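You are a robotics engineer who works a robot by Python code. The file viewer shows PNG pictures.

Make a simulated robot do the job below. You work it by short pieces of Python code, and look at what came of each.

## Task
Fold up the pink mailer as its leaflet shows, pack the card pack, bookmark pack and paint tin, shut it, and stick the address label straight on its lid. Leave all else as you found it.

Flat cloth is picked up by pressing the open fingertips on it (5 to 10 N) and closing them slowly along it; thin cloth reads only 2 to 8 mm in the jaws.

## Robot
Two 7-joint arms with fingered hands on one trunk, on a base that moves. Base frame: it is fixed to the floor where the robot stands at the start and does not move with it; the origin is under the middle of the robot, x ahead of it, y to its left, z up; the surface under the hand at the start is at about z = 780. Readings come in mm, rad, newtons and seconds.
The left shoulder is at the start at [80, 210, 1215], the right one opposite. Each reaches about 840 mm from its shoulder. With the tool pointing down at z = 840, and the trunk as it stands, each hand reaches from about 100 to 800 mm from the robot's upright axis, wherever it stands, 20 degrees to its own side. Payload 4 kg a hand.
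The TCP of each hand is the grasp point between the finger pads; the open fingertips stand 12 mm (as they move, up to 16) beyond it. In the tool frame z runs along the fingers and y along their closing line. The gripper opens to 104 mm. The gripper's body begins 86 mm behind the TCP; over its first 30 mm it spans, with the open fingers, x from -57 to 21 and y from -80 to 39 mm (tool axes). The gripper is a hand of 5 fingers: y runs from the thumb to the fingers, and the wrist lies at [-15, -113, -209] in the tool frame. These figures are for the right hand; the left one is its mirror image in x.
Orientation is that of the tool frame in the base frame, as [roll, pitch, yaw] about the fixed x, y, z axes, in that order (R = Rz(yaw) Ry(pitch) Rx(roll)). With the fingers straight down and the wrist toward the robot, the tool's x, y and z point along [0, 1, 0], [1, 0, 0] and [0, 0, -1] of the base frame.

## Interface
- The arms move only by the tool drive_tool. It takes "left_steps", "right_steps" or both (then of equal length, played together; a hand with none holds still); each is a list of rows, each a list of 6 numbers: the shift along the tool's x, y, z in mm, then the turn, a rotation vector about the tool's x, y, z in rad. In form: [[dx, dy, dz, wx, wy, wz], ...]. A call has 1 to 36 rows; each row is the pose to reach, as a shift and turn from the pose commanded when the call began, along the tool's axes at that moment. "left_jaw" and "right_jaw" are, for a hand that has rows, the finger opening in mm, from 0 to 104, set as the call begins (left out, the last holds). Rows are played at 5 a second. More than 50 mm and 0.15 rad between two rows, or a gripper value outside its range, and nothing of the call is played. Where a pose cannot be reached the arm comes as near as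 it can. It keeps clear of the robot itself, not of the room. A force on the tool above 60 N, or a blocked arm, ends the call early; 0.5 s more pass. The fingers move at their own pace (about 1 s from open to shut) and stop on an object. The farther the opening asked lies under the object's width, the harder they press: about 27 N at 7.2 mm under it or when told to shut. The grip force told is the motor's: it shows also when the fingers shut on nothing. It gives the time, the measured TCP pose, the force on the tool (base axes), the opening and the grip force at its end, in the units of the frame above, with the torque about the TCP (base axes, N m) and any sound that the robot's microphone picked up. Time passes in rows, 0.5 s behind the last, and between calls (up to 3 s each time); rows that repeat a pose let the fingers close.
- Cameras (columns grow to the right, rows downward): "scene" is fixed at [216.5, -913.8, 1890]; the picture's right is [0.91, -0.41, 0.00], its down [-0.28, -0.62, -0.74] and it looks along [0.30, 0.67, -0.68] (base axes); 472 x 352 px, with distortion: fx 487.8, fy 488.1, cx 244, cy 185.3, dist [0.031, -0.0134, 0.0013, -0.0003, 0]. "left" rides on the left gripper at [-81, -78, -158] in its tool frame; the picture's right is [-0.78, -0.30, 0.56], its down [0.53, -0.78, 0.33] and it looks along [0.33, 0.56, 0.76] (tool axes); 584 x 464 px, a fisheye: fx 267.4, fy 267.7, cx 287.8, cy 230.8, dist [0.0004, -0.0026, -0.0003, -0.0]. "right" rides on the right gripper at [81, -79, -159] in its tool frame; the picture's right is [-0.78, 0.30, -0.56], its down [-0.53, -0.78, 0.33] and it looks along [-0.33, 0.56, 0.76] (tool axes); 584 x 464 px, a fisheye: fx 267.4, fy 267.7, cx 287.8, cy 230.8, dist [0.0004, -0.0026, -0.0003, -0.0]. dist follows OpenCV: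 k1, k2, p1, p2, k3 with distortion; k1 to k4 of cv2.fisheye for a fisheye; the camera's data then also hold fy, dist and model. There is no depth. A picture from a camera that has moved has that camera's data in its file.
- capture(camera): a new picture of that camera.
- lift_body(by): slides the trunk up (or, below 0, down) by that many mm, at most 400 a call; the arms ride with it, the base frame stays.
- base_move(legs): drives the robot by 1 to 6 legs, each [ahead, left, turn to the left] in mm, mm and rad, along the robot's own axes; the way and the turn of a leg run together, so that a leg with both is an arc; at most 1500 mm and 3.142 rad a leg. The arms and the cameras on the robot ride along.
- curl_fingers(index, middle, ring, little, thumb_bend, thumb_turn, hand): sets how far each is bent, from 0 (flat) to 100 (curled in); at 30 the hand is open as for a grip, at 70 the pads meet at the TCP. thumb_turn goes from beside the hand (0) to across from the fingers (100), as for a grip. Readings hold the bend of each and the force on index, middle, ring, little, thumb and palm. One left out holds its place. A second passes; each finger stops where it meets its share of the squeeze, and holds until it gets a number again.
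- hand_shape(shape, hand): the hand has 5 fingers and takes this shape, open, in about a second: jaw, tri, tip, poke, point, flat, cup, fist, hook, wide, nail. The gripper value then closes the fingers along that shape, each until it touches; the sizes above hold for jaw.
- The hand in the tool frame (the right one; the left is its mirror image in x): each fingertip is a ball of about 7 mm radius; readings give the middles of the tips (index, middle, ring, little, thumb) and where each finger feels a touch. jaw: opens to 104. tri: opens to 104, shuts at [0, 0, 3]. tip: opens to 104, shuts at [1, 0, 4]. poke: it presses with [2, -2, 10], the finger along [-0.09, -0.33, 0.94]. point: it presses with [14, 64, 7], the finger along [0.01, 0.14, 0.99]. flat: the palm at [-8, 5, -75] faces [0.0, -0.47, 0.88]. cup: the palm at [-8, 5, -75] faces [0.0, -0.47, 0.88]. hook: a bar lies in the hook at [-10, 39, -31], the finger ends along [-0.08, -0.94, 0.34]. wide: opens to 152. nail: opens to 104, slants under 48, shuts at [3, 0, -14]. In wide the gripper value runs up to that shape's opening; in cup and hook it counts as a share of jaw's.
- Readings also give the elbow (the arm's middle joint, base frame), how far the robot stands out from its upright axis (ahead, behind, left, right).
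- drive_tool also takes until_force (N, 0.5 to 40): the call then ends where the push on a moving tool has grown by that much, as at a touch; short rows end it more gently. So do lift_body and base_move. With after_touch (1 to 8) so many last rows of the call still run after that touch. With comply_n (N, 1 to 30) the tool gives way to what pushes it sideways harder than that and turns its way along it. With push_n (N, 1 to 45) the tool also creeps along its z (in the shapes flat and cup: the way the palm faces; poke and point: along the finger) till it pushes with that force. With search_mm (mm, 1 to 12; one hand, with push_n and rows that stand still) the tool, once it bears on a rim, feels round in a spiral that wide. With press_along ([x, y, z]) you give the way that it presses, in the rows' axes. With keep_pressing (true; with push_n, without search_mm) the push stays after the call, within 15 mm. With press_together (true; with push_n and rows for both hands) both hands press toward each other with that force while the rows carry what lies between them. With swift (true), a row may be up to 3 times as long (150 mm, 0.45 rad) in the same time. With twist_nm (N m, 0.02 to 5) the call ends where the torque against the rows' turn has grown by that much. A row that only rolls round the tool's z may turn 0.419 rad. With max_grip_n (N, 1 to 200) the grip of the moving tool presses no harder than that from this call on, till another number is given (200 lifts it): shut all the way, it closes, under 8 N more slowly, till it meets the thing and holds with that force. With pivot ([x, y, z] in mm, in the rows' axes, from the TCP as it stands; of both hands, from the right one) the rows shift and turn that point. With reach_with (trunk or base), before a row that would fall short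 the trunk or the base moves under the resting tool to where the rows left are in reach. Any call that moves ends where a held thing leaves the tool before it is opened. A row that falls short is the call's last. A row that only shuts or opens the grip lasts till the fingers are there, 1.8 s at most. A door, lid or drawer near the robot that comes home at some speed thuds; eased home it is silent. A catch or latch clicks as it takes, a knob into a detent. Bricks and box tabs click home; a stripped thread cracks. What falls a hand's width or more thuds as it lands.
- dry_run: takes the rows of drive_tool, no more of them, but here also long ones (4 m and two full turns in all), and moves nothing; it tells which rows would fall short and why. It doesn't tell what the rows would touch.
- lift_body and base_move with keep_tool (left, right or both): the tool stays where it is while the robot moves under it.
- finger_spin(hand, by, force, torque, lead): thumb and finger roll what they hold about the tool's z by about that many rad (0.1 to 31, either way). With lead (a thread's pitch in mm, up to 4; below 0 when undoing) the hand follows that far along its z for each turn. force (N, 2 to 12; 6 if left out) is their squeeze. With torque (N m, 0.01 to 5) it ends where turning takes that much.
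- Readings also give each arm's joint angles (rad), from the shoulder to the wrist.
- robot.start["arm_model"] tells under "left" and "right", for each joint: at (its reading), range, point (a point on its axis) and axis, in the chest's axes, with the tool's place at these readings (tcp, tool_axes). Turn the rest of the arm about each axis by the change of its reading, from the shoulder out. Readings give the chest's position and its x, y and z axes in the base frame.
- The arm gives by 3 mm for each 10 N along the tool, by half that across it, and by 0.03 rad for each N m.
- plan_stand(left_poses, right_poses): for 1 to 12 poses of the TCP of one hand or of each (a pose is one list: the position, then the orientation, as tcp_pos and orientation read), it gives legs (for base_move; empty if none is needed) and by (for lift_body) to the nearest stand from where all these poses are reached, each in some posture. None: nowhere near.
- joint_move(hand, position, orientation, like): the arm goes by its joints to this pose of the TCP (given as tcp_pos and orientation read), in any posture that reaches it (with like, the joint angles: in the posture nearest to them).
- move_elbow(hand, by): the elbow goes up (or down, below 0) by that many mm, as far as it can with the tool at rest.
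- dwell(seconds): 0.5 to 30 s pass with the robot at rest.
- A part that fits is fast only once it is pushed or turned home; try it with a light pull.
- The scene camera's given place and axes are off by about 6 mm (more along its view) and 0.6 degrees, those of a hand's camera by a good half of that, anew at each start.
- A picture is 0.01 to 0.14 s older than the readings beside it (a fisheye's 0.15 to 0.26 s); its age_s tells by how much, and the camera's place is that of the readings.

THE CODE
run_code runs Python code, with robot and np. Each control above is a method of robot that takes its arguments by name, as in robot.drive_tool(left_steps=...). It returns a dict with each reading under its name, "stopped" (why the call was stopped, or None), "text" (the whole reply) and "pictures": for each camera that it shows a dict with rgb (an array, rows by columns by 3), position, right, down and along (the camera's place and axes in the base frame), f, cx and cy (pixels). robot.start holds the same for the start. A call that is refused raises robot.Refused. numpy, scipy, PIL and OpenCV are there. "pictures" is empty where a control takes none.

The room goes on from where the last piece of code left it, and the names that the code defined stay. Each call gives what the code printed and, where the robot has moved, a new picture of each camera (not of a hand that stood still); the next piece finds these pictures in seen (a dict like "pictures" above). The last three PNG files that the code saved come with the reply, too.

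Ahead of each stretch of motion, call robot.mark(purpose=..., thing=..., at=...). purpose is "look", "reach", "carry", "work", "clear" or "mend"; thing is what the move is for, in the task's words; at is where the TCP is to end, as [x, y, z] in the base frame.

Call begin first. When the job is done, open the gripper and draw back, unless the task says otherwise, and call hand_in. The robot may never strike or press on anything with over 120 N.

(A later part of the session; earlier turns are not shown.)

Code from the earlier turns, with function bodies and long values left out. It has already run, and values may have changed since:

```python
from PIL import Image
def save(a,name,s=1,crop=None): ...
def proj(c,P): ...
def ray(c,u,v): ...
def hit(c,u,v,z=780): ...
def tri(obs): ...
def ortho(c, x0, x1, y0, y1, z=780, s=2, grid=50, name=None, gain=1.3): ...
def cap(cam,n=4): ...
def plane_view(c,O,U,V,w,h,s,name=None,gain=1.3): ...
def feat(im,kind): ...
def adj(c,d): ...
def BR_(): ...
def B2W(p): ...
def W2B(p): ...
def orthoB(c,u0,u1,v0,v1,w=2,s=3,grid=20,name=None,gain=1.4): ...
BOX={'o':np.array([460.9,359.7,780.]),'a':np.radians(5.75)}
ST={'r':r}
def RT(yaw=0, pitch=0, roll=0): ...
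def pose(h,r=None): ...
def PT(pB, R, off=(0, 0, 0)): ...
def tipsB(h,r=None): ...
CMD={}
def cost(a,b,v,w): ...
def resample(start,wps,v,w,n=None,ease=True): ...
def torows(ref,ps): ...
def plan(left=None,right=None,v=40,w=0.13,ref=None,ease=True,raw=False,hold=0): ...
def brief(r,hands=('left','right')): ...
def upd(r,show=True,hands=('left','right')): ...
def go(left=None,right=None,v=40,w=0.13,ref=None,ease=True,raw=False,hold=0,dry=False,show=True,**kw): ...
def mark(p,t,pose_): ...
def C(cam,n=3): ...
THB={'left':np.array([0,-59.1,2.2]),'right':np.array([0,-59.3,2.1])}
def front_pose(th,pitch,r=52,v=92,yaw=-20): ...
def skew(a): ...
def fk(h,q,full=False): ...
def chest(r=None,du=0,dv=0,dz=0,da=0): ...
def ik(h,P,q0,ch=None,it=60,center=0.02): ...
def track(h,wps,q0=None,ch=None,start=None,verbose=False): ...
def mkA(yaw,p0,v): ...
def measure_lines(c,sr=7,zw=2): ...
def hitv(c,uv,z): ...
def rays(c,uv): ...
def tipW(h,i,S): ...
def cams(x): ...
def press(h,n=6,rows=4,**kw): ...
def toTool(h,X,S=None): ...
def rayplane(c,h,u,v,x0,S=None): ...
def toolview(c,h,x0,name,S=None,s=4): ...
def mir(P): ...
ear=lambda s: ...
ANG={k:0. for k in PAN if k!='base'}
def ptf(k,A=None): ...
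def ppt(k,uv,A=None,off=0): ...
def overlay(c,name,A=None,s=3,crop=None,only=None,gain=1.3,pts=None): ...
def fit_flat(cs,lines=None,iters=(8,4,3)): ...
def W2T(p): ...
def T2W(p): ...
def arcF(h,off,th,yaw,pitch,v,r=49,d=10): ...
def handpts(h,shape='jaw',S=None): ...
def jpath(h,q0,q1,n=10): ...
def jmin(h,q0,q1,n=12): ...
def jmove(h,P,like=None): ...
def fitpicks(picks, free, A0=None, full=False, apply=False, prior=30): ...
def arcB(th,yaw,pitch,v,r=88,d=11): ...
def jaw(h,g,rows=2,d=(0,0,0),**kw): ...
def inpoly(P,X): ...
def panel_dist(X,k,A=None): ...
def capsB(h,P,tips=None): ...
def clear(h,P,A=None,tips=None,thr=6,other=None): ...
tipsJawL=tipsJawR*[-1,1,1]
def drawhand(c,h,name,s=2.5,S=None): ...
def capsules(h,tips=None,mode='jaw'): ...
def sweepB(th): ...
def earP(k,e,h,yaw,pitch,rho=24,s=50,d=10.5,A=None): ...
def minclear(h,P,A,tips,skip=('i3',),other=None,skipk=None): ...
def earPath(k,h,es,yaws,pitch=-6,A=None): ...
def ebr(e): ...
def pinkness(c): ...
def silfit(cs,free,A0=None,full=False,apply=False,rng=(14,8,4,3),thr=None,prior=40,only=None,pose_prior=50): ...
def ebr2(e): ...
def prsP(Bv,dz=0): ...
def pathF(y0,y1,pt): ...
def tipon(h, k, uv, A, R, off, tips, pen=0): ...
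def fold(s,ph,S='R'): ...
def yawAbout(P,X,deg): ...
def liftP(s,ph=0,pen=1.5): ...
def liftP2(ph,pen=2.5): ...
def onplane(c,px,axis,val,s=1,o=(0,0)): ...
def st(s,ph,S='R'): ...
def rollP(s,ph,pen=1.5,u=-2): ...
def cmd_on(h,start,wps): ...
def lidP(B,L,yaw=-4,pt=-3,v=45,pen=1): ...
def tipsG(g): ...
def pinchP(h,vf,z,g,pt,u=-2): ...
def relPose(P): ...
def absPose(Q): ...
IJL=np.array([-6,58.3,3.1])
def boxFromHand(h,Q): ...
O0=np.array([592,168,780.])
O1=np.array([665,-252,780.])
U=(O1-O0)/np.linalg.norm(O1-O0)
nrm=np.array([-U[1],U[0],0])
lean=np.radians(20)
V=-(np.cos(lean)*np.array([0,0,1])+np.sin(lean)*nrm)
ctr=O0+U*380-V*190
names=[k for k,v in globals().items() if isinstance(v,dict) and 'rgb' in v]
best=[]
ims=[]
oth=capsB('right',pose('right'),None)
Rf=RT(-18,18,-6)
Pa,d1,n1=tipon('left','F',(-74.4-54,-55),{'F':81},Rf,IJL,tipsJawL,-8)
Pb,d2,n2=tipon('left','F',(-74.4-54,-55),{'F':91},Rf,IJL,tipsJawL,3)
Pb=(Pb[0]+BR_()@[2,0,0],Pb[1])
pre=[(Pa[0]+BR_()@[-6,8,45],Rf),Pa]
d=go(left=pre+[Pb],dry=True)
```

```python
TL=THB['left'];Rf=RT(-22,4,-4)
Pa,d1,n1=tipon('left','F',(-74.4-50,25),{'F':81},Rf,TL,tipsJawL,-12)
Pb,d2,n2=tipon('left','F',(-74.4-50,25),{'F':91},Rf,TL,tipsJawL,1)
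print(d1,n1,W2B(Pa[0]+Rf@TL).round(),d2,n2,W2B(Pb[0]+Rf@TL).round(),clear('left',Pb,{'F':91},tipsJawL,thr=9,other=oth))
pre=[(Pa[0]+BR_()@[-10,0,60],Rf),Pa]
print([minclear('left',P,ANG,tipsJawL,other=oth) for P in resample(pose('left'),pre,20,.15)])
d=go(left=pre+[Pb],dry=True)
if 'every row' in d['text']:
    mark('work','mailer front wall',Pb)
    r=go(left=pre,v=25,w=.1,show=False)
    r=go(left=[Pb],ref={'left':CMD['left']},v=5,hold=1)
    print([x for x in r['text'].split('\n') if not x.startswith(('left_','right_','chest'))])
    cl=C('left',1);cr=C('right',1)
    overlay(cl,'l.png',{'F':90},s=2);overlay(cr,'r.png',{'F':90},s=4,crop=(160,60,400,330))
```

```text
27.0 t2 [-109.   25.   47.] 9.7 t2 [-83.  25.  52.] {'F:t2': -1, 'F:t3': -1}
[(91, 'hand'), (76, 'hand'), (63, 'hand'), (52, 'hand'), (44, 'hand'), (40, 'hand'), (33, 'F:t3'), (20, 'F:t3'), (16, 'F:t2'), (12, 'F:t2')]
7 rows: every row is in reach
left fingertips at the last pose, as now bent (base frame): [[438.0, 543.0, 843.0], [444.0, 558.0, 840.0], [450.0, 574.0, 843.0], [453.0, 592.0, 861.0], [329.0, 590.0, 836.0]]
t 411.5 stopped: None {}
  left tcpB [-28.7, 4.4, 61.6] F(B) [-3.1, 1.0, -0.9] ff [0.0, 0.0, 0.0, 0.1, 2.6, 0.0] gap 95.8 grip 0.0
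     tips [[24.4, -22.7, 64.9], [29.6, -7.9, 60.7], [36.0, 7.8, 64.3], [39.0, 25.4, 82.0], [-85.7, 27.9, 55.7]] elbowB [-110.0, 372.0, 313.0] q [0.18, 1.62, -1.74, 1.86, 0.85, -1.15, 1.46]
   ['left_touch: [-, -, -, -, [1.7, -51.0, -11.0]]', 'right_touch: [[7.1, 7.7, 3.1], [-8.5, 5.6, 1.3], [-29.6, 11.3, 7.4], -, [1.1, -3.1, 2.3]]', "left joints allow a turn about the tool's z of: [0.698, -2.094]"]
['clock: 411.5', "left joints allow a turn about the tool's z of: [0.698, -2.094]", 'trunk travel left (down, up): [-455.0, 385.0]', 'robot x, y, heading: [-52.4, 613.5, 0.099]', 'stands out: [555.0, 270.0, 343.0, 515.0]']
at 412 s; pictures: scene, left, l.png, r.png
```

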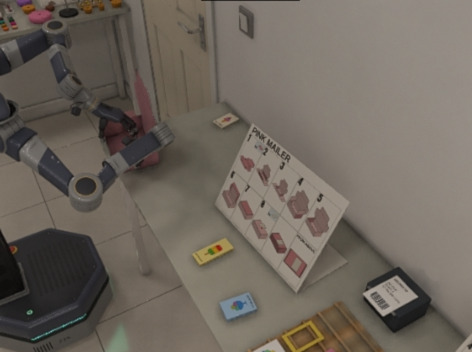

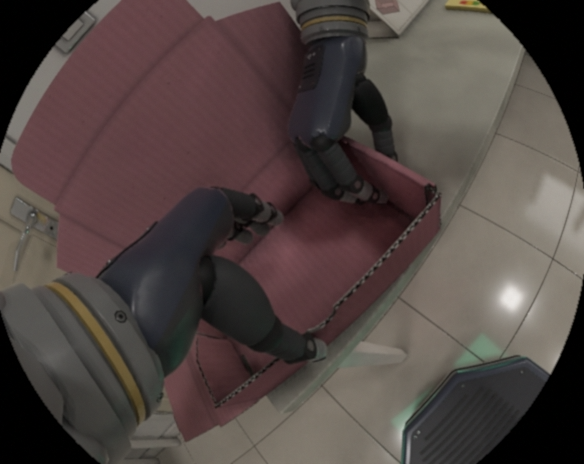

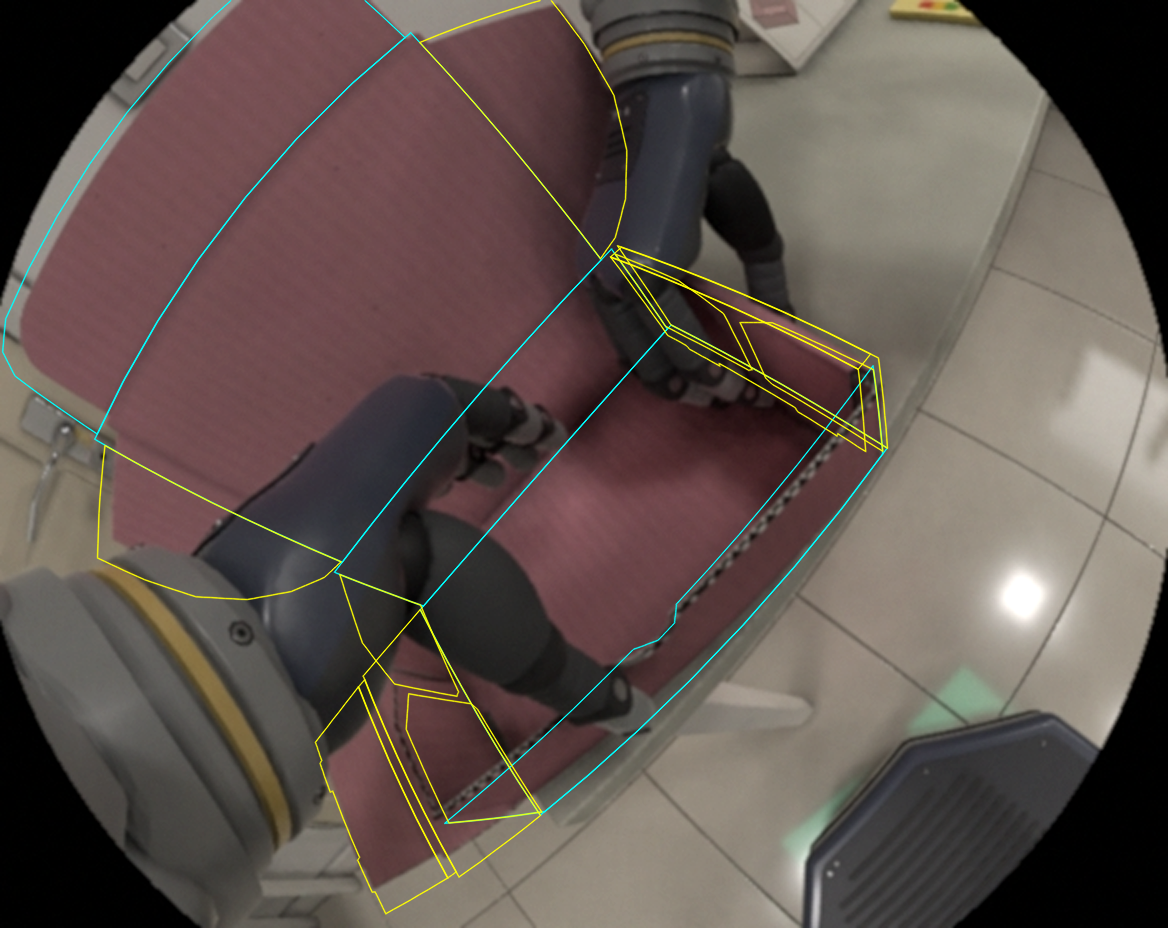

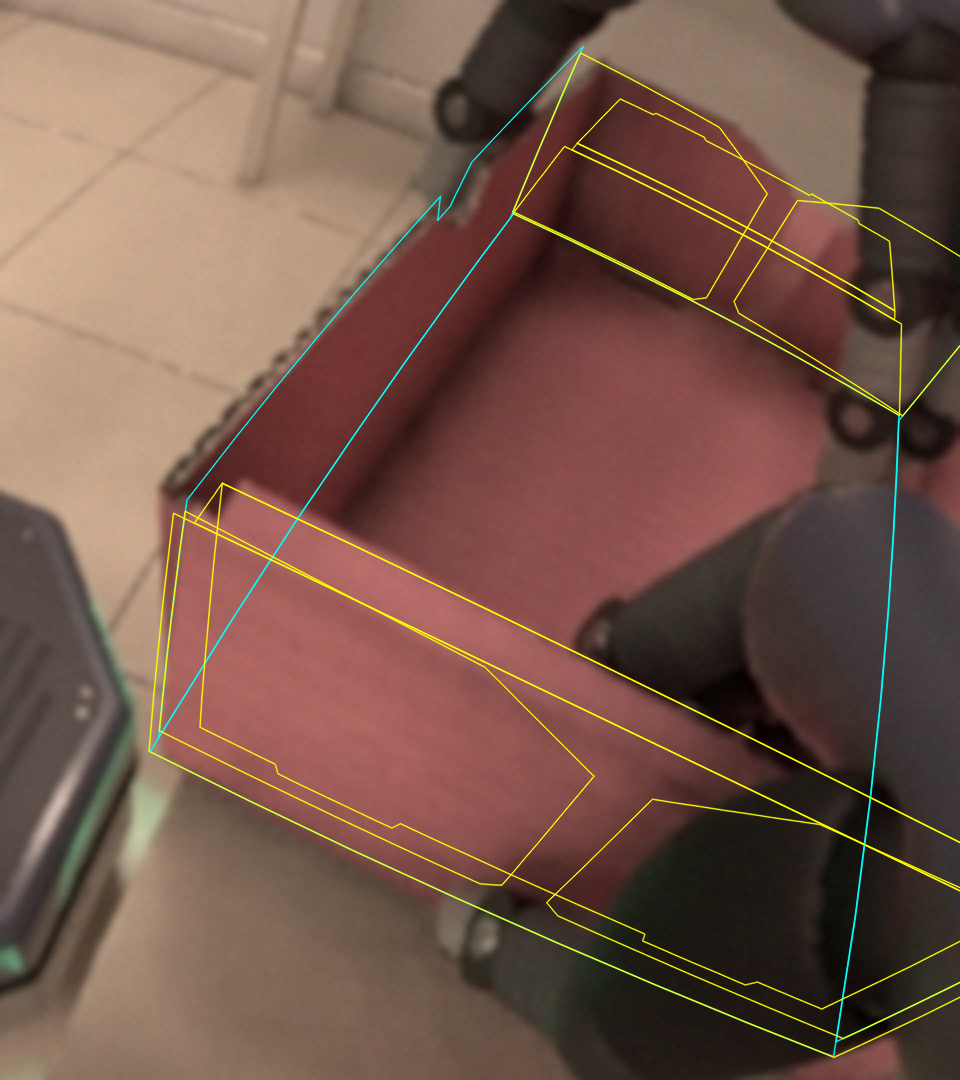

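```python
cl=C('left',2);cr=C('right',2)
BOX['a']-=np.radians(3.5);BOX['o']=BOX['o']+BR_()@[8,0,0]
A,_,_=silfit([cl,cr],['B','L'],{'F':84},only=['base','T','fL','fR','sL','iL','L','sR'],prior=8,apply=True)
print(W2T(BOX['o']),np.degrees(BOX['a']),tipsB('right').round())
overlay(cl,'l.png',A,s=2);overlay(cr,'r.png',A,s=4,crop=(160,60,400,330))
oth=capsB('right',pose('right'),None)
def tipsGL(g): return tipsG(g)*[-1,1,1]
for yaw,pt,ro in [(-20,26,-6),(-30,26,-6),(-25,32,-6)]:
    for g in (38,22):
        T=tipsGL(g);Sp=PT([-54,-111,78],RT(yaw,pt,ro),T[0])
        print(yaw,pt,ro,g,W2B(Sp[0]+Sp[1]@T[4]).round(),{k:v for k,v in clear('left',Sp,{'F':84 if g>30 else 90,'rR':90,'iR':90},T,thr=6,other=oth).items()})
    T=tipsGL(38);Sp=PT([-54,-111,78],RT(yaw,pt,ro),T[0])
    print(robot.dry_run(left_steps=torows(pose('left'),[(pose('left')[0]+BR_()@[-15,0,45],pose('left')[1]),(Sp[0]+BR_()@[-5,10,28],Sp[1]),Sp]))['text'][:150].split('\n')[0])
```

```text
pose [ 0.1  1.4 -0.1] {'B': 89.6, 'L': -2.2} rms 0.43 {'T': 9, 'fL': 33, 'sL': 9, 'iL': 12, 'L': 2, 'sR': 8}
[-16.36587712 212.97645916   0.        ] -2.0275936282740004 [[ -14. -105.   17.]
 [   2. -105.   14.]
 [  19.  -99.   12.]
 [  38. -101.   17.]
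 [  -8. -124.   16.]]
-20 26 -6 38 [-98. -91.  56.] {'eFR:i3': 3, 'hand:r2-palm': 16, 'iR:i3': 2, 'iR:m3': 5, 'rR:i3': -2, 'sR:i3': 3}
-20 26 -6 22 [-84. -96.  63.] {'F:t3': -1, 'eFR:i3': 5, 'hand:r2-palm': 15, 'iR:i3': 2, 'iR:m3': 5, 'rR:i3': -2, 'sR:i3': 3}
every row is in reach
-30 26 -6 38 [-94. -84.  56.] {'F:t3': 3, 'eFR:i3': 3, 'hand:r2-palm': 10, 'iR:i3': 2, 'iR:m3': 4, 'rR:i3': -2, 'rR:m3': 5, 'sR:i3': 3}
-30 26 -6 22 [-81. -91.  63.] {'F:t3': -4, 'eFR:i3': 5, 'hand:r2-palm': 9, 'iR:i3': 2, 'iR:m3': 4, 'rR:i3': -2, 'rR:m3': 5, 'sR:i3': 3}
every row is in reach
-25 32 -6 38 [-94. -89.  51.] {'F:t3': 4, 'eFR:i3': 3, 'hand:r2-palm': 15, 'iR:i3': 2, 'iR:m3': 5, 'rR:i3': -2, 'rR:m3': 6, 'sR:i3': 3}
-25 32 -6 22 [-81. -94.  59.] {'F:t3': -4, 'eFR:i3': 5, 'hand:r2-palm': 14, 'iR:i3': 2, 'iR:m3': 5, 'rR:i3': -2, 'rR:m3': 6, 'sR:i3': 3}
every row is in reach
at 419 s; pictures: scene, l.png, r.png
```

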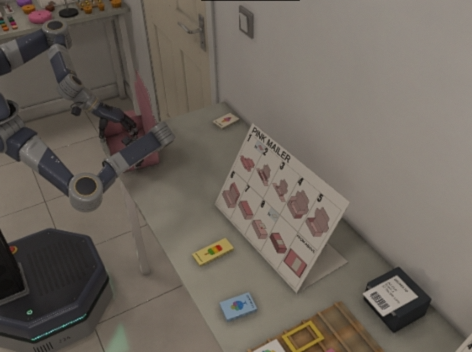

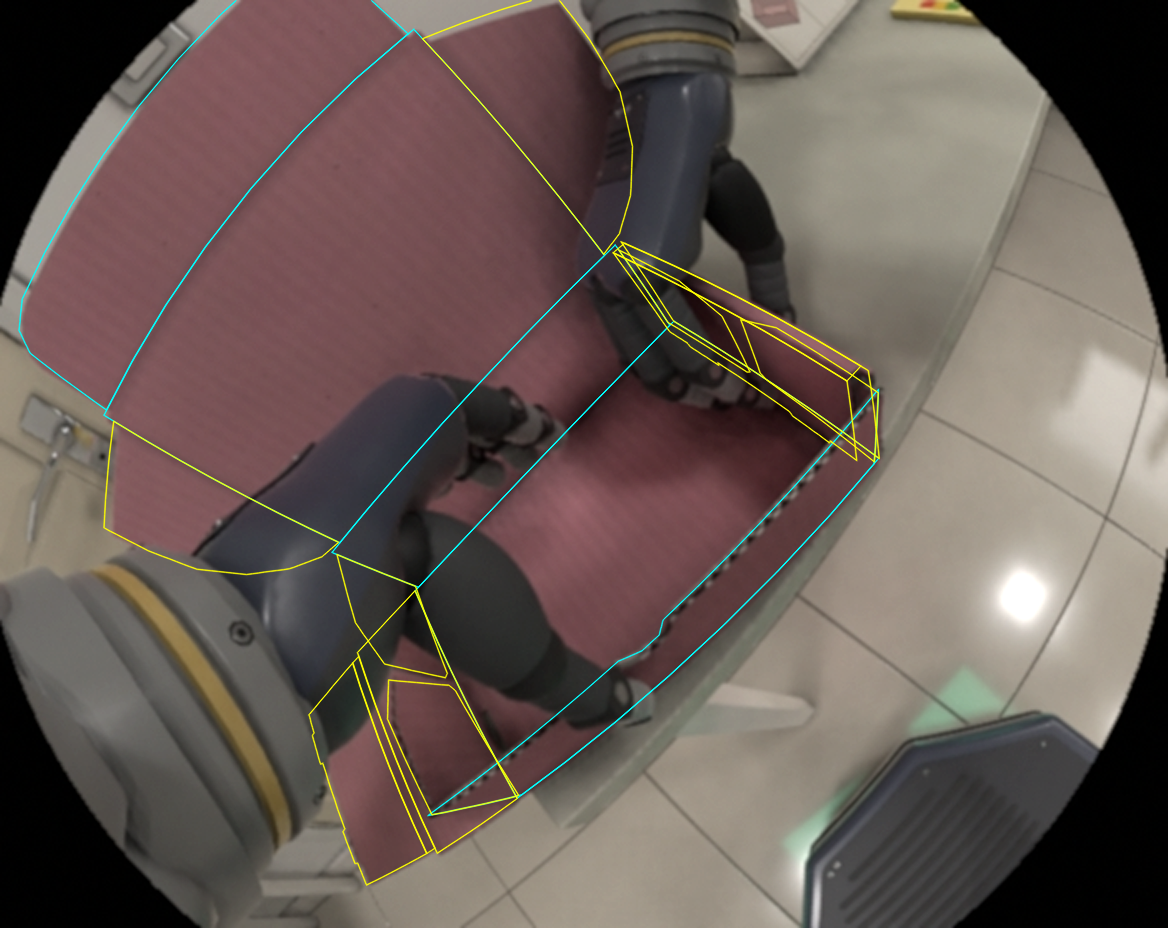

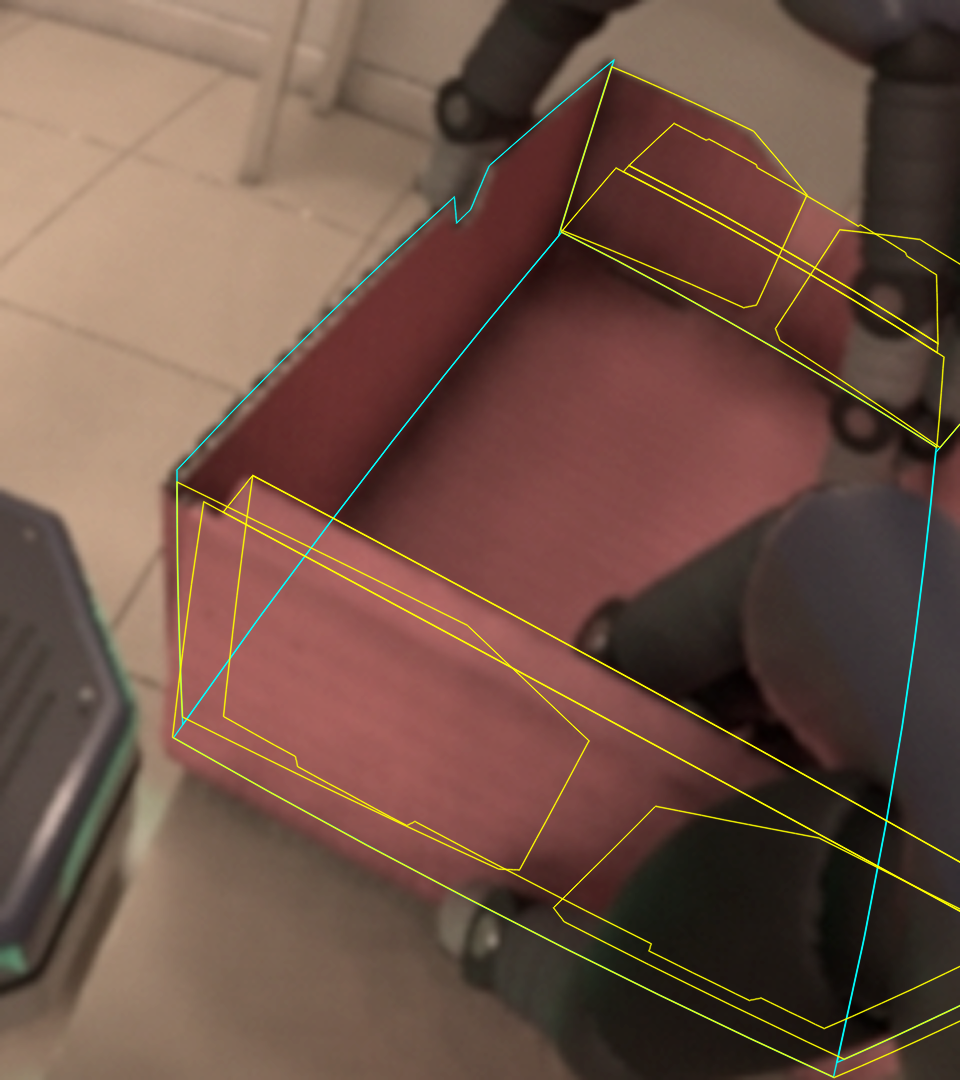

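```python
T=tipsGL(40);Rs=RT(-22,28,-6)
Sh=PT([-56,-110,100],Rs,T[0])
W=[(pose('left')[0]+BR_()@[-14,0,20],pose('left')[1]),(pose('left')[0]+BR_()@[-25,-15,55],RT(-22,12,-5)),(Sh[0]+BR_()@[-3,10,12],Rs),Sh]
mark('reach','mailer right strip',Sh)
r=go(left=W[:1],v=20,ease=False,show=False)
r=go(left=W[1:],v=22,w=.09,left_jaw=40)
cl=C('left',2);cr=C('right',2)
A,_,_=silfit([cl,cr],['B','L'],{'F':84},only=['base','T','fL','fR','sL','iL','L','sR'],prior=8,apply=True)
print(tipsB('left').round(1),tipsB('right').round())
overlay(cl,'l.png',A,s=6,crop=(230,140,400,330));overlay(cr,'r.png',A,s=4,crop=(160,60,400,330));save(np.clip(cl['rgb']*1.5,0,255).astype(np.uint8),'l2.png',6,(230,140,400,330))
```

```text
t 422.2 stopped: None {}
  left tcpB [-78.7, -96.8, 89.5] F(B) [0.7, 0.8, 0.3] ff [0.1, 0.0, 0.0, 0.0, 0.0, 0.0] gap 41.1 grip 0.2
     tips [[-57.2, -112.3, 98.7], [-49.6, -95.9, 97.4], [-45.4, -81.0, 100.0], [-42.6, -63.8, 109.7], [-101.5, -89.1, 74.4]] elbowB [-118.0, 265.0, 294.0] q [-0.16, 1.53, -1.86, 1.93, 0.27, -1.44, 1.9]
   ['right_touch: [[7.2, 6.6, 2.6], [-8.8, 5.1, 1.5], [-29.7, 11.4, 5.9], -, [1.1, -2.7, 2.3]]', "left joints allow a turn about the tool's z of: [1.222, -1.396]"]
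pose [ 0.4 -1.2 -0.2] {'B': 93.5, 'L': -7.9} rms 0.25 {'base': 11, 'T': 4, 'sL': 9, 'sR': 16, 'fL': 23, 'iL': 6, 'L': 1}
[[ -57.1 -111.3   98.7]
 [ -49.6  -94.9   97.4]
 [ -45.5  -79.9  100. ]
 [ -42.7  -62.7  109.7]
 [-101.5  -88.3   74.4]] [[ -14. -104.   17.]
 [   2. -104.   13.]
 [  19.  -98.   12.]
 [  38. -100.   16.]
 [  -7. -122.   16.]]
at 422 s; pictures: scene, left, l.png, r.png, l2.png
```

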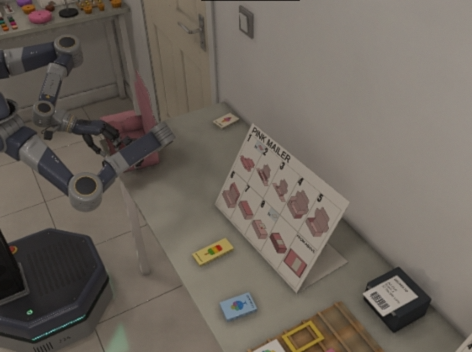

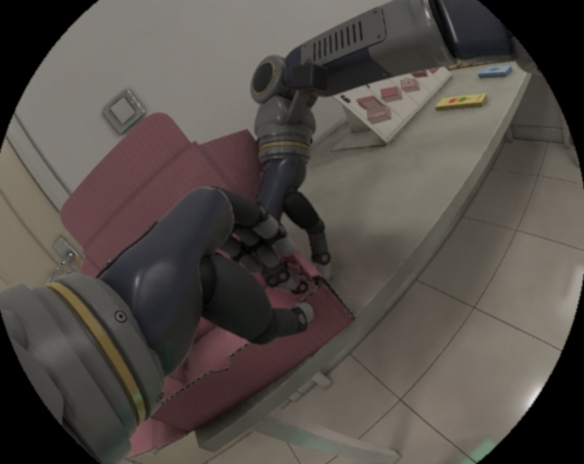

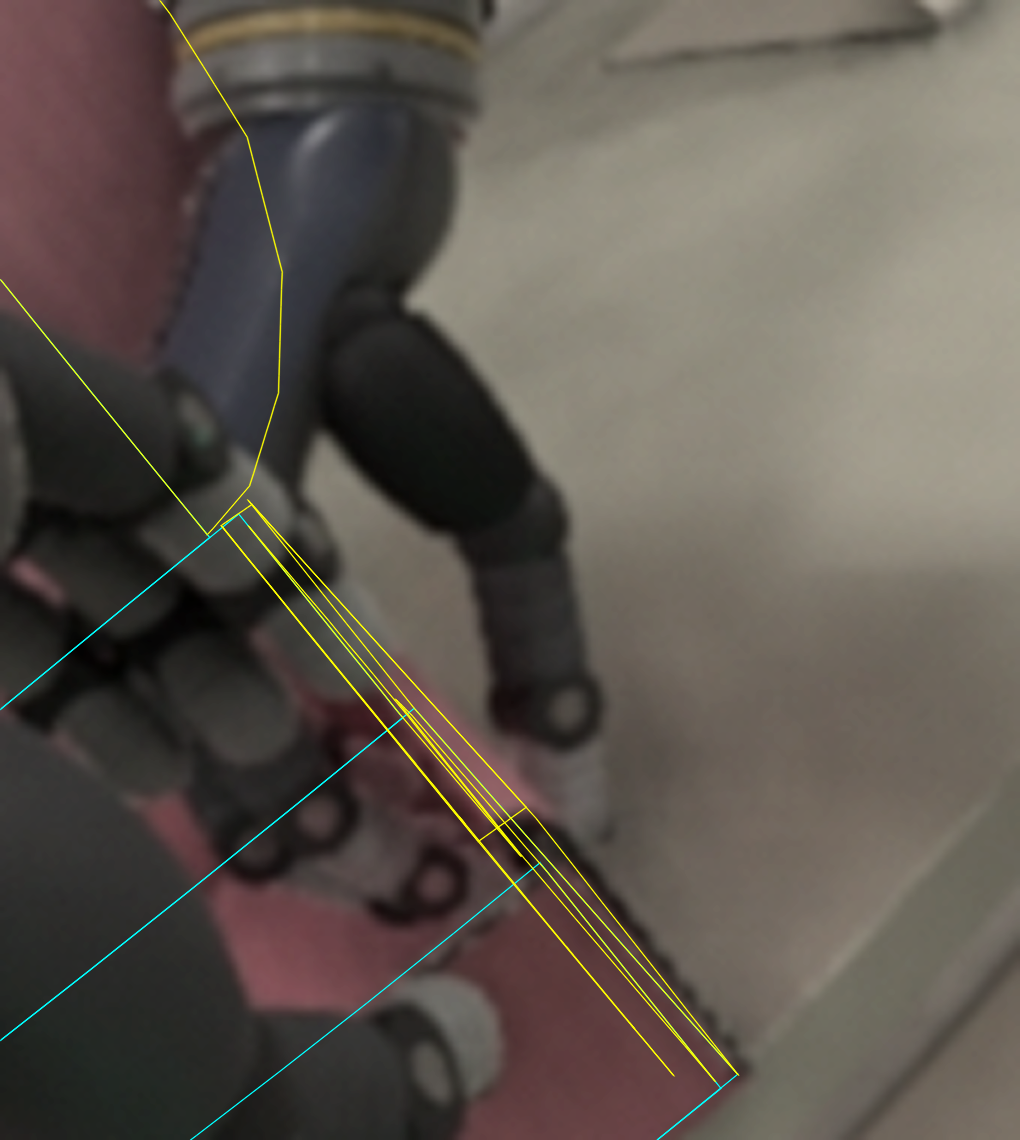

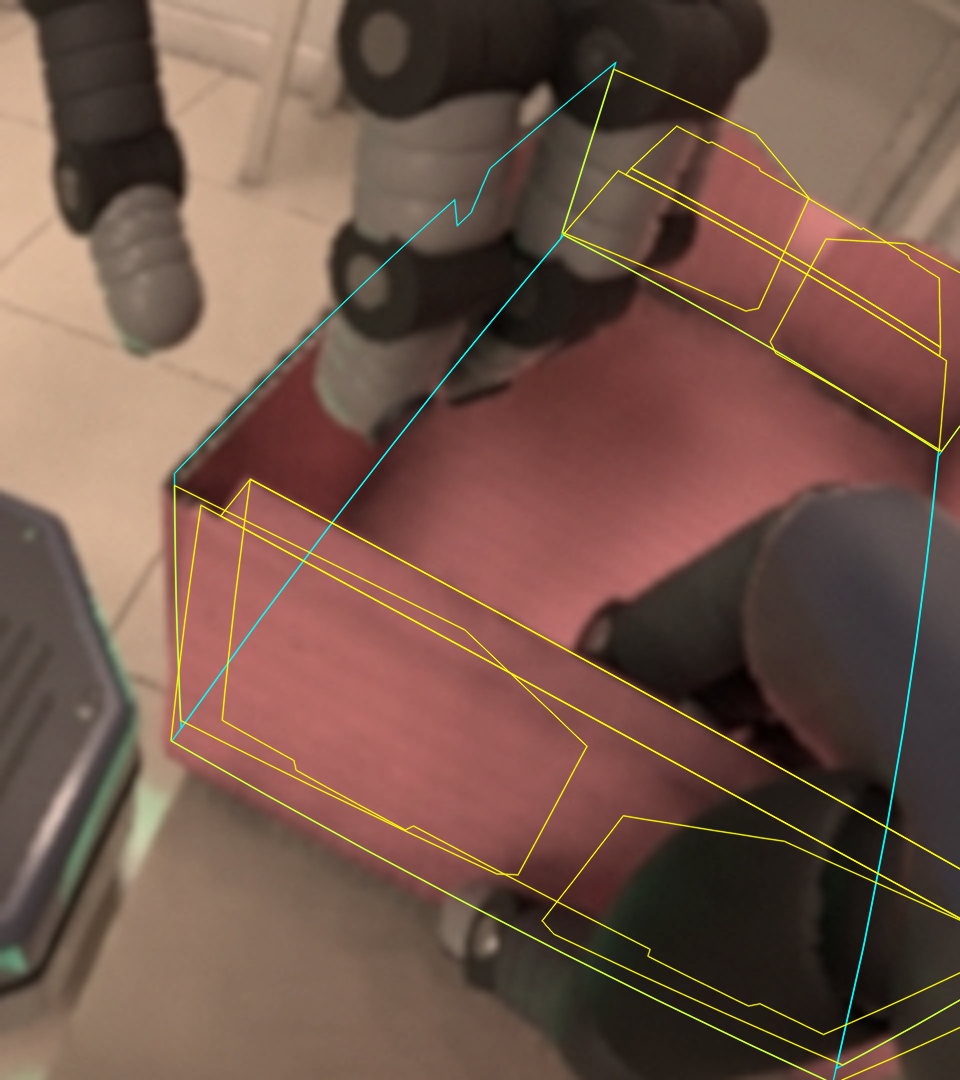

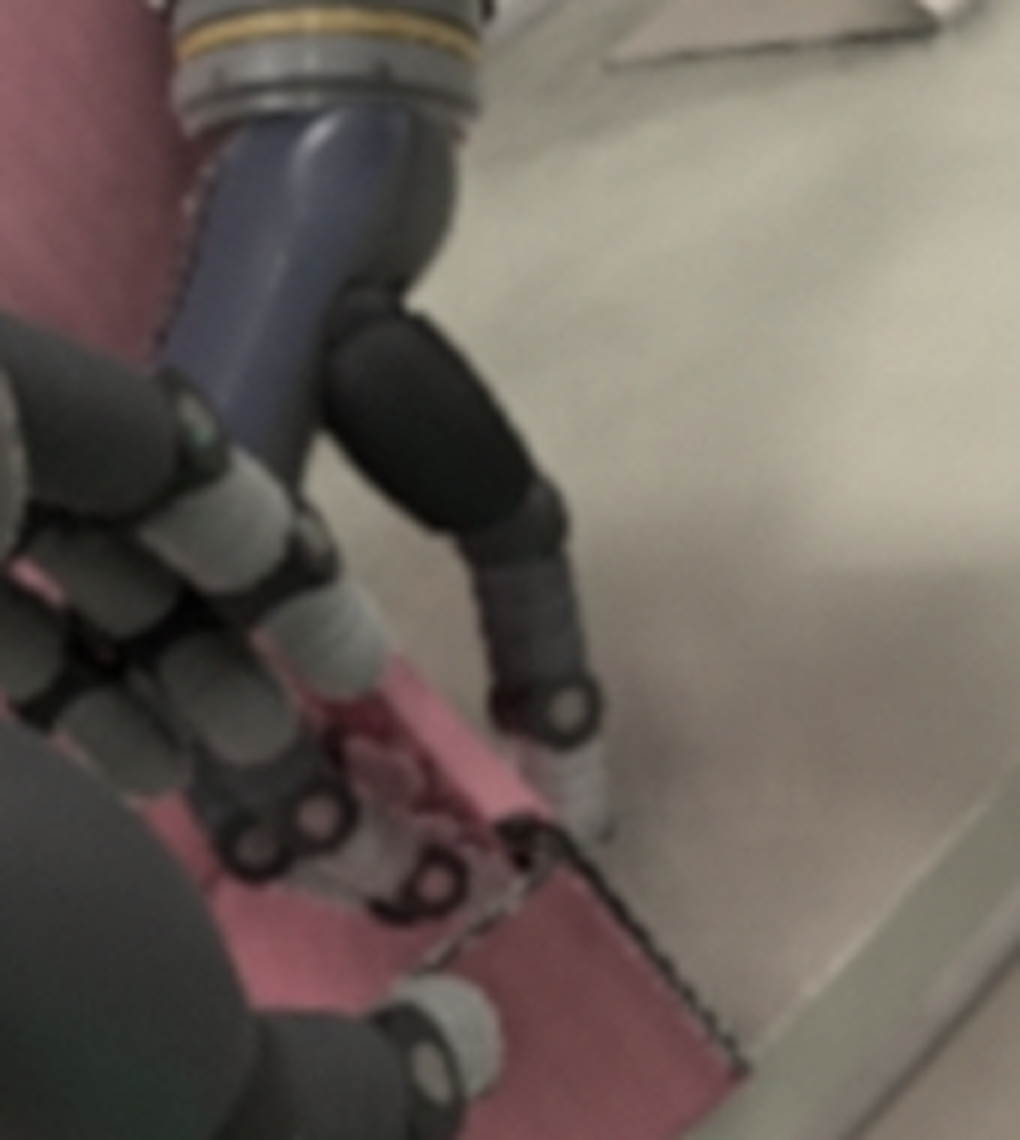

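```python
ANG.update(B=89,L=-2)
Sp=PT([-54,-112.2,78],Rs,T[0]);Sq=PT([-56,-112.2,62],Rs,T[0])
dv=pose('left')[0]-CMD['left'][0];print(dv@BR_())
Sp=(Sp[0]-dv,Sp[1]);Sq=(Sq[0]-dv,Sq[1])
mark('work','mailer right strip',Sq)
r=go(left=[Sp],ref={'left':CMD['left']},v=8,ease=False,show=False)
r=go(left=[Sq],ref={'left':CMD['left']},v=3,ease=False,hold=1)
print([x for x in r['text'].split('\n') if not x.startswith(('left_','right_','chest'))],r['right_contact_force'],r['right_finger_gap'])
cl=C('left',1);cr=C('right',1)
save(np.clip(cr['rgb']*1.4,0,255).astype(np.uint8),'r.png',4,(160,60,400,330));save(np.clip(cl['rgb']*1.5,0,255).astype(np.uint8),'l2.png',6,(230,140,400,330))
```

```text
[-0.39423309 -1.25268794 -0.81453108]
t 425.1 stopped: None {}
  left tcpB [-80.0, -98.4, 66.2] F(B) [-4.4, 5.1, 22.5] ff [22.4, 0.1, 0.0, 0.0, 0.0, 0.0] gap 42.4 grip 0.0
     tips [[-54.4, -113.7, 79.0], [-51.2, -97.0, 75.1], [-47.2, -81.9, 77.5], [-45.0, -64.5, 86.9], [-102.3, -91.2, 50.1]] elbowB [-125.0, 260.0, 273.0] q [-0.18, 1.44, -1.94, 1.89, 0.12, -1.45, 1.97]
   ['left_touch: [[-2.0, 33.1, 10.8], -, -, -, -]', 'right_touch: [[5.6, 7.2, 2.7], [-9.1, 4.5, 1.4], [-30.5, 12.1, 5.3], -, [0.8, -3.3, 2.1]]', "left joints allow a turn about the tool's z of: [2.618, -1.571]"]
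['clock: 425.1', "left joints allow a turn about the tool's z of: [2.618, -1.571]", 'trunk travel left (down, up): [-462.0, 378.0]', 'robot x, y, heading: [-52.4, 613.5, 0.099]', 'stands out: [554.0, 270.0, 286.0, 512.0]'] [2.8, -0.1, 9.1] 10.0
at 425 s; pictures: scene, left, r.png, l2.png
```

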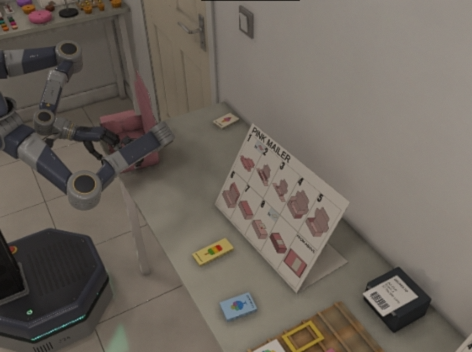

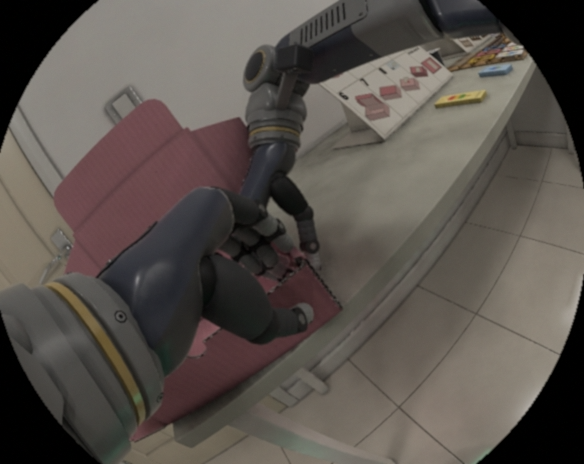

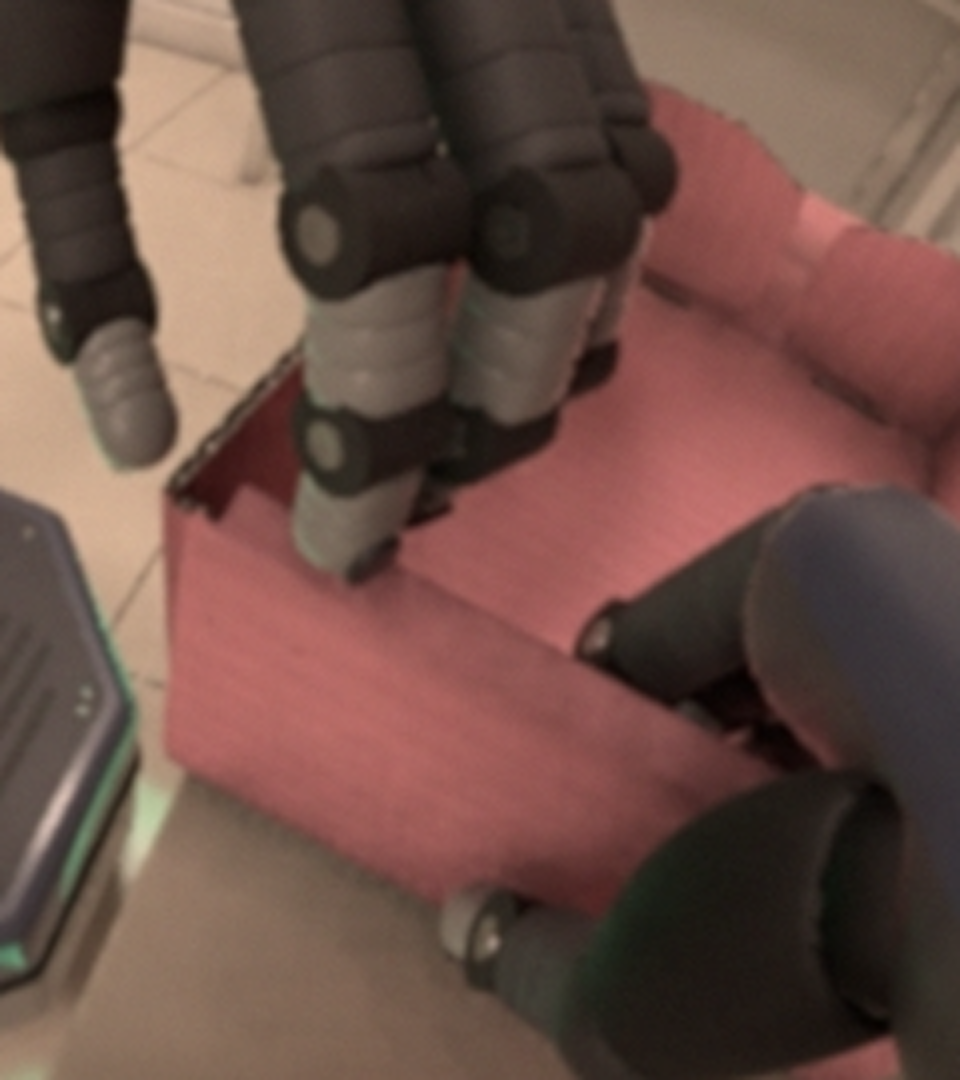

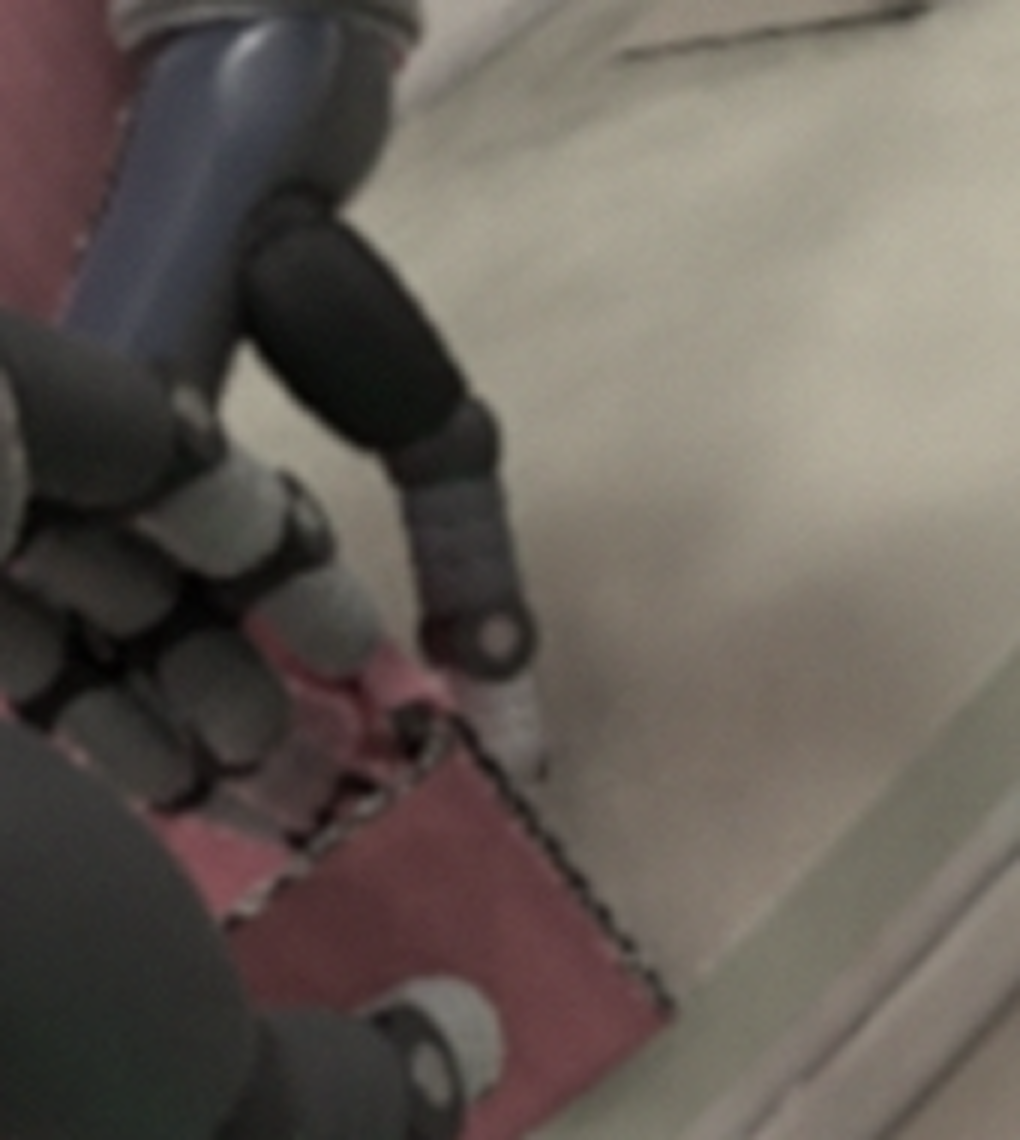

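```python
p,R=CMD['left'];P=(p+R@np.array([0,10.5,0]),R)
mark('work','mailer front wall',P)
r=go(left=[P],ref={'left':CMD['left']},v=11,ease=False,hold=5,left_jaw=19)
print([x for x in r['text'].split('\n') if not x.startswith(('left_','right_','chest'))],r['right_contact_force'],r['right_finger_gap'])
cl=C('left',1);cr=C('right',1)
save(np.clip(cr['rgb']*1.4,0,255).astype(np.uint8),'r.png',4,(160,60,400,330));save(np.clip(cl['rgb']*1.5,0,255).astype(np.uint8),'l2.png',6,(230,140,400,330))
```

```text
t 426.4 stopped: None {}
  left tcpB [-71.9, -103.5, 63.3] F(B) [-2.3, -2.0, 8.0] ff [7.9, 0.0, 0.0, 0.1, 0.2, 0.1] gap 37.1 grip 5.2
     tips [[-48.7, -118.9, 74.0], [-44.8, -101.9, 70.7], [-42.0, -85.6, 70.5], [-40.3, -68.8, 80.6], [-88.8, -97.9, 51.6]] elbowB [-122.0, 262.0, 273.0] q [-0.17, 1.44, -1.93, 1.86, 0.16, -1.4, 1.94]
   ['left_touch: [[-2.8, 27.8, 7.9], -, -, -, -]', 'right_touch: [[5.9, 6.7, 3.3], [-8.8, 5.3, 1.4], [-30.1, 11.9, 5.3], -, [-0.5, -2.8, 1.6]]', "left joints allow a turn about the tool's z of: [2.443, -1.571]"]
['clock: 426.4', "left joints allow a turn about the tool's z of: [2.443, -1.571]", 'trunk travel left (down, up): [-462.0, 378.0]', 'robot x, y, heading: [-52.4, 613.5, 0.099]', 'stands out: [555.0, 270.0, 284.0, 513.0]'] [1.4, 1.6, 9.5] 10.2
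at 426 s; pictures: scene, left, r.png, l2.png
```

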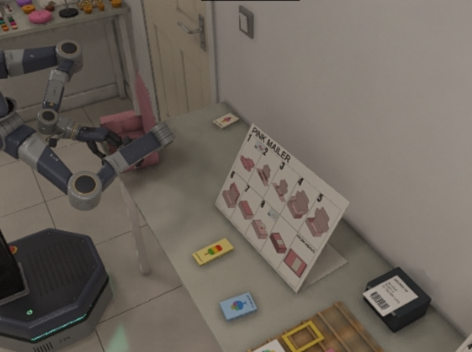

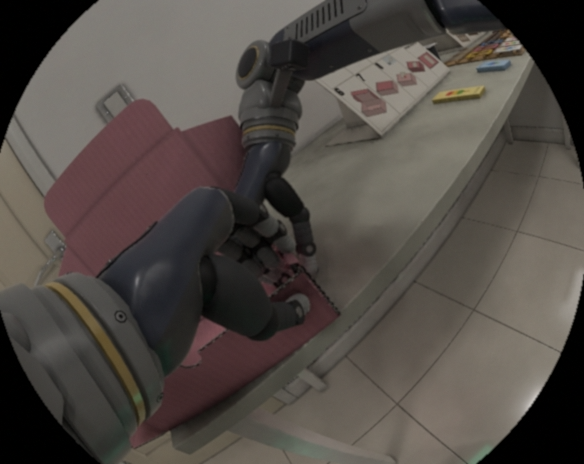

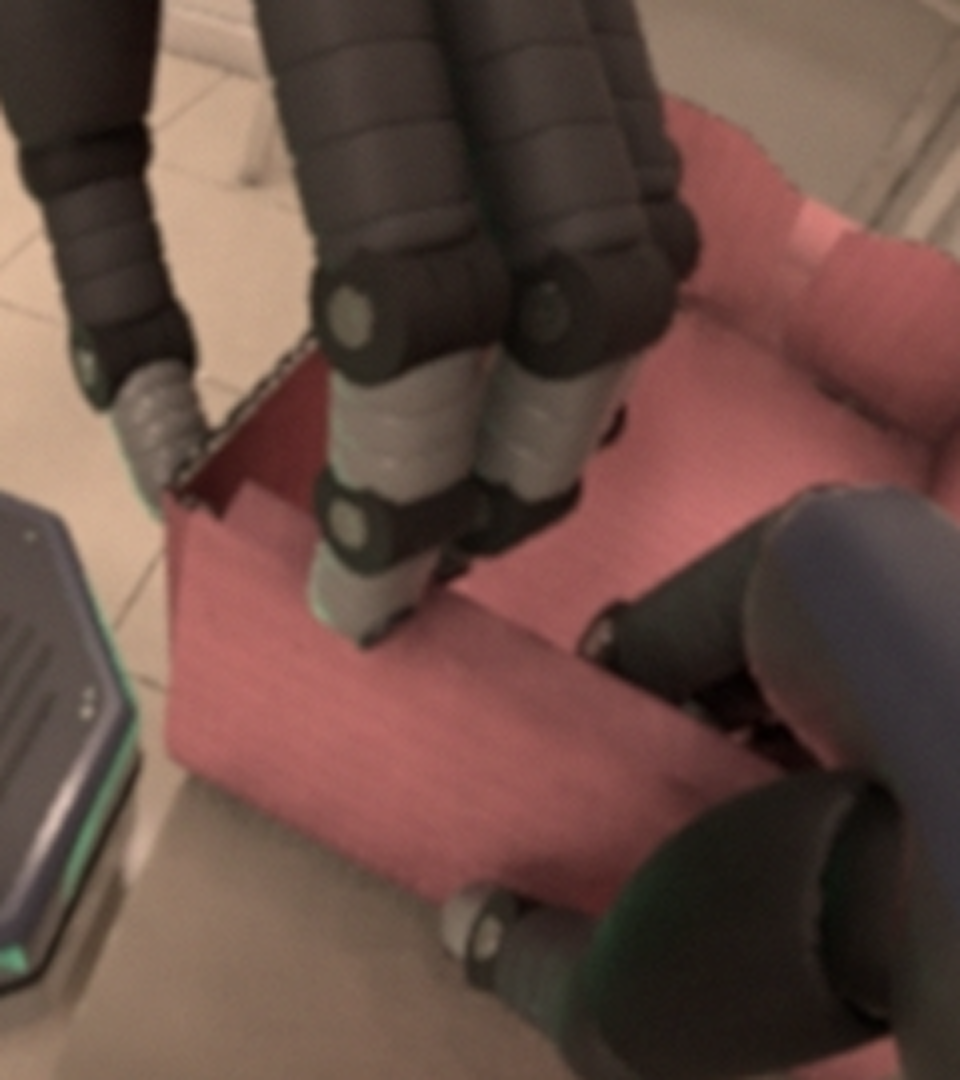

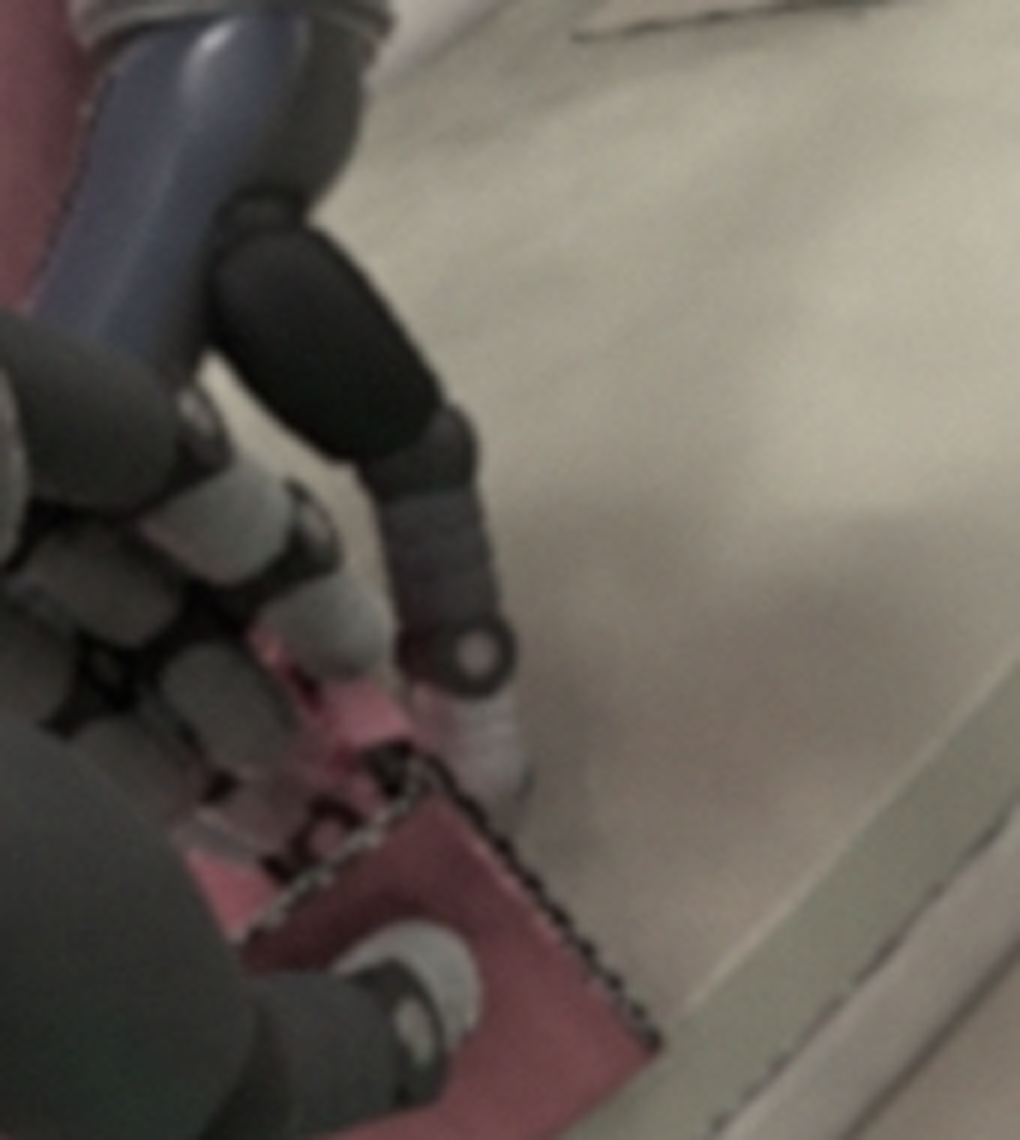

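```python
r=upd(robot.dwell(seconds=0.5))
print([x for x in r['text'].split('\n') if not x.startswith(('left_','right_','chest'))])
cl=C('left',1);cr=C('right',1)
save(np.clip(cr['rgb']*1.4,0,255).astype(np.uint8),'r.png',4,(160,60,400,330));save(np.clip(cl['rgb']*1.5,0,255).astype(np.uint8),'l2.png',6,(230,140,400,330))
```

```text
t 426.9 stopped: None {}
  left tcpB [-71.9, -103.5, 63.3] F(B) [-3.9, -2.7, 7.9] ff [7.9, 0.1, 0.1, 0.1, 0.1, 0.1] gap 37.1 grip 4.3
     tips [[-48.7, -118.9, 74.0], [-44.8, -101.9, 70.7], [-42.0, -85.6, 70.5], [-40.3, -68.8, 80.6], [-88.8, -97.9, 51.6]] elbowB [-122.0, 262.0, 273.0] q [-0.17, 1.44, -1.93, 1.86, 0.16, -1.4, 1.94]
  right tcpB [-6.5, -114.6, 16.8] F(B) [1.3, 0.6, 9.3] ff [10.5, 9.6, 10.0, 0.0, 20.8, 0.1] gap 10.2 grip 27.1
     tips [[-13.9, -104.3, 16.8], [1.6, -104.2, 12.7], [19.0, -98.0, 11.7], [37.5, -99.8, 16.2], [-7.0, -122.4, 16.2]] elbowB [-188.0, -370.0, 179.0] q [0.94, 1.15, -1.37, 1.29, 1.87, -1.61, -1.1]
   ['left_touch: [[-2.9, 28.2, 8.4], -, -, -, -]', 'right_touch: [[5.9, 6.3, 3.4], [-8.9, 4.9, 0.6], [-30.4, 11.9, 6.1], -, [0.3, -2.8, 1.9]]']
['clock: 426.9', 'trunk travel left (down, up): [-462.0, 378.0]', 'robot x, y, heading: [-52.4, 613.5, 0.099]', 'stands out: [555.0, 270.0, 284.0, 513.0]']
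at 427 s; pictures: scene, r.png, l2.png
```

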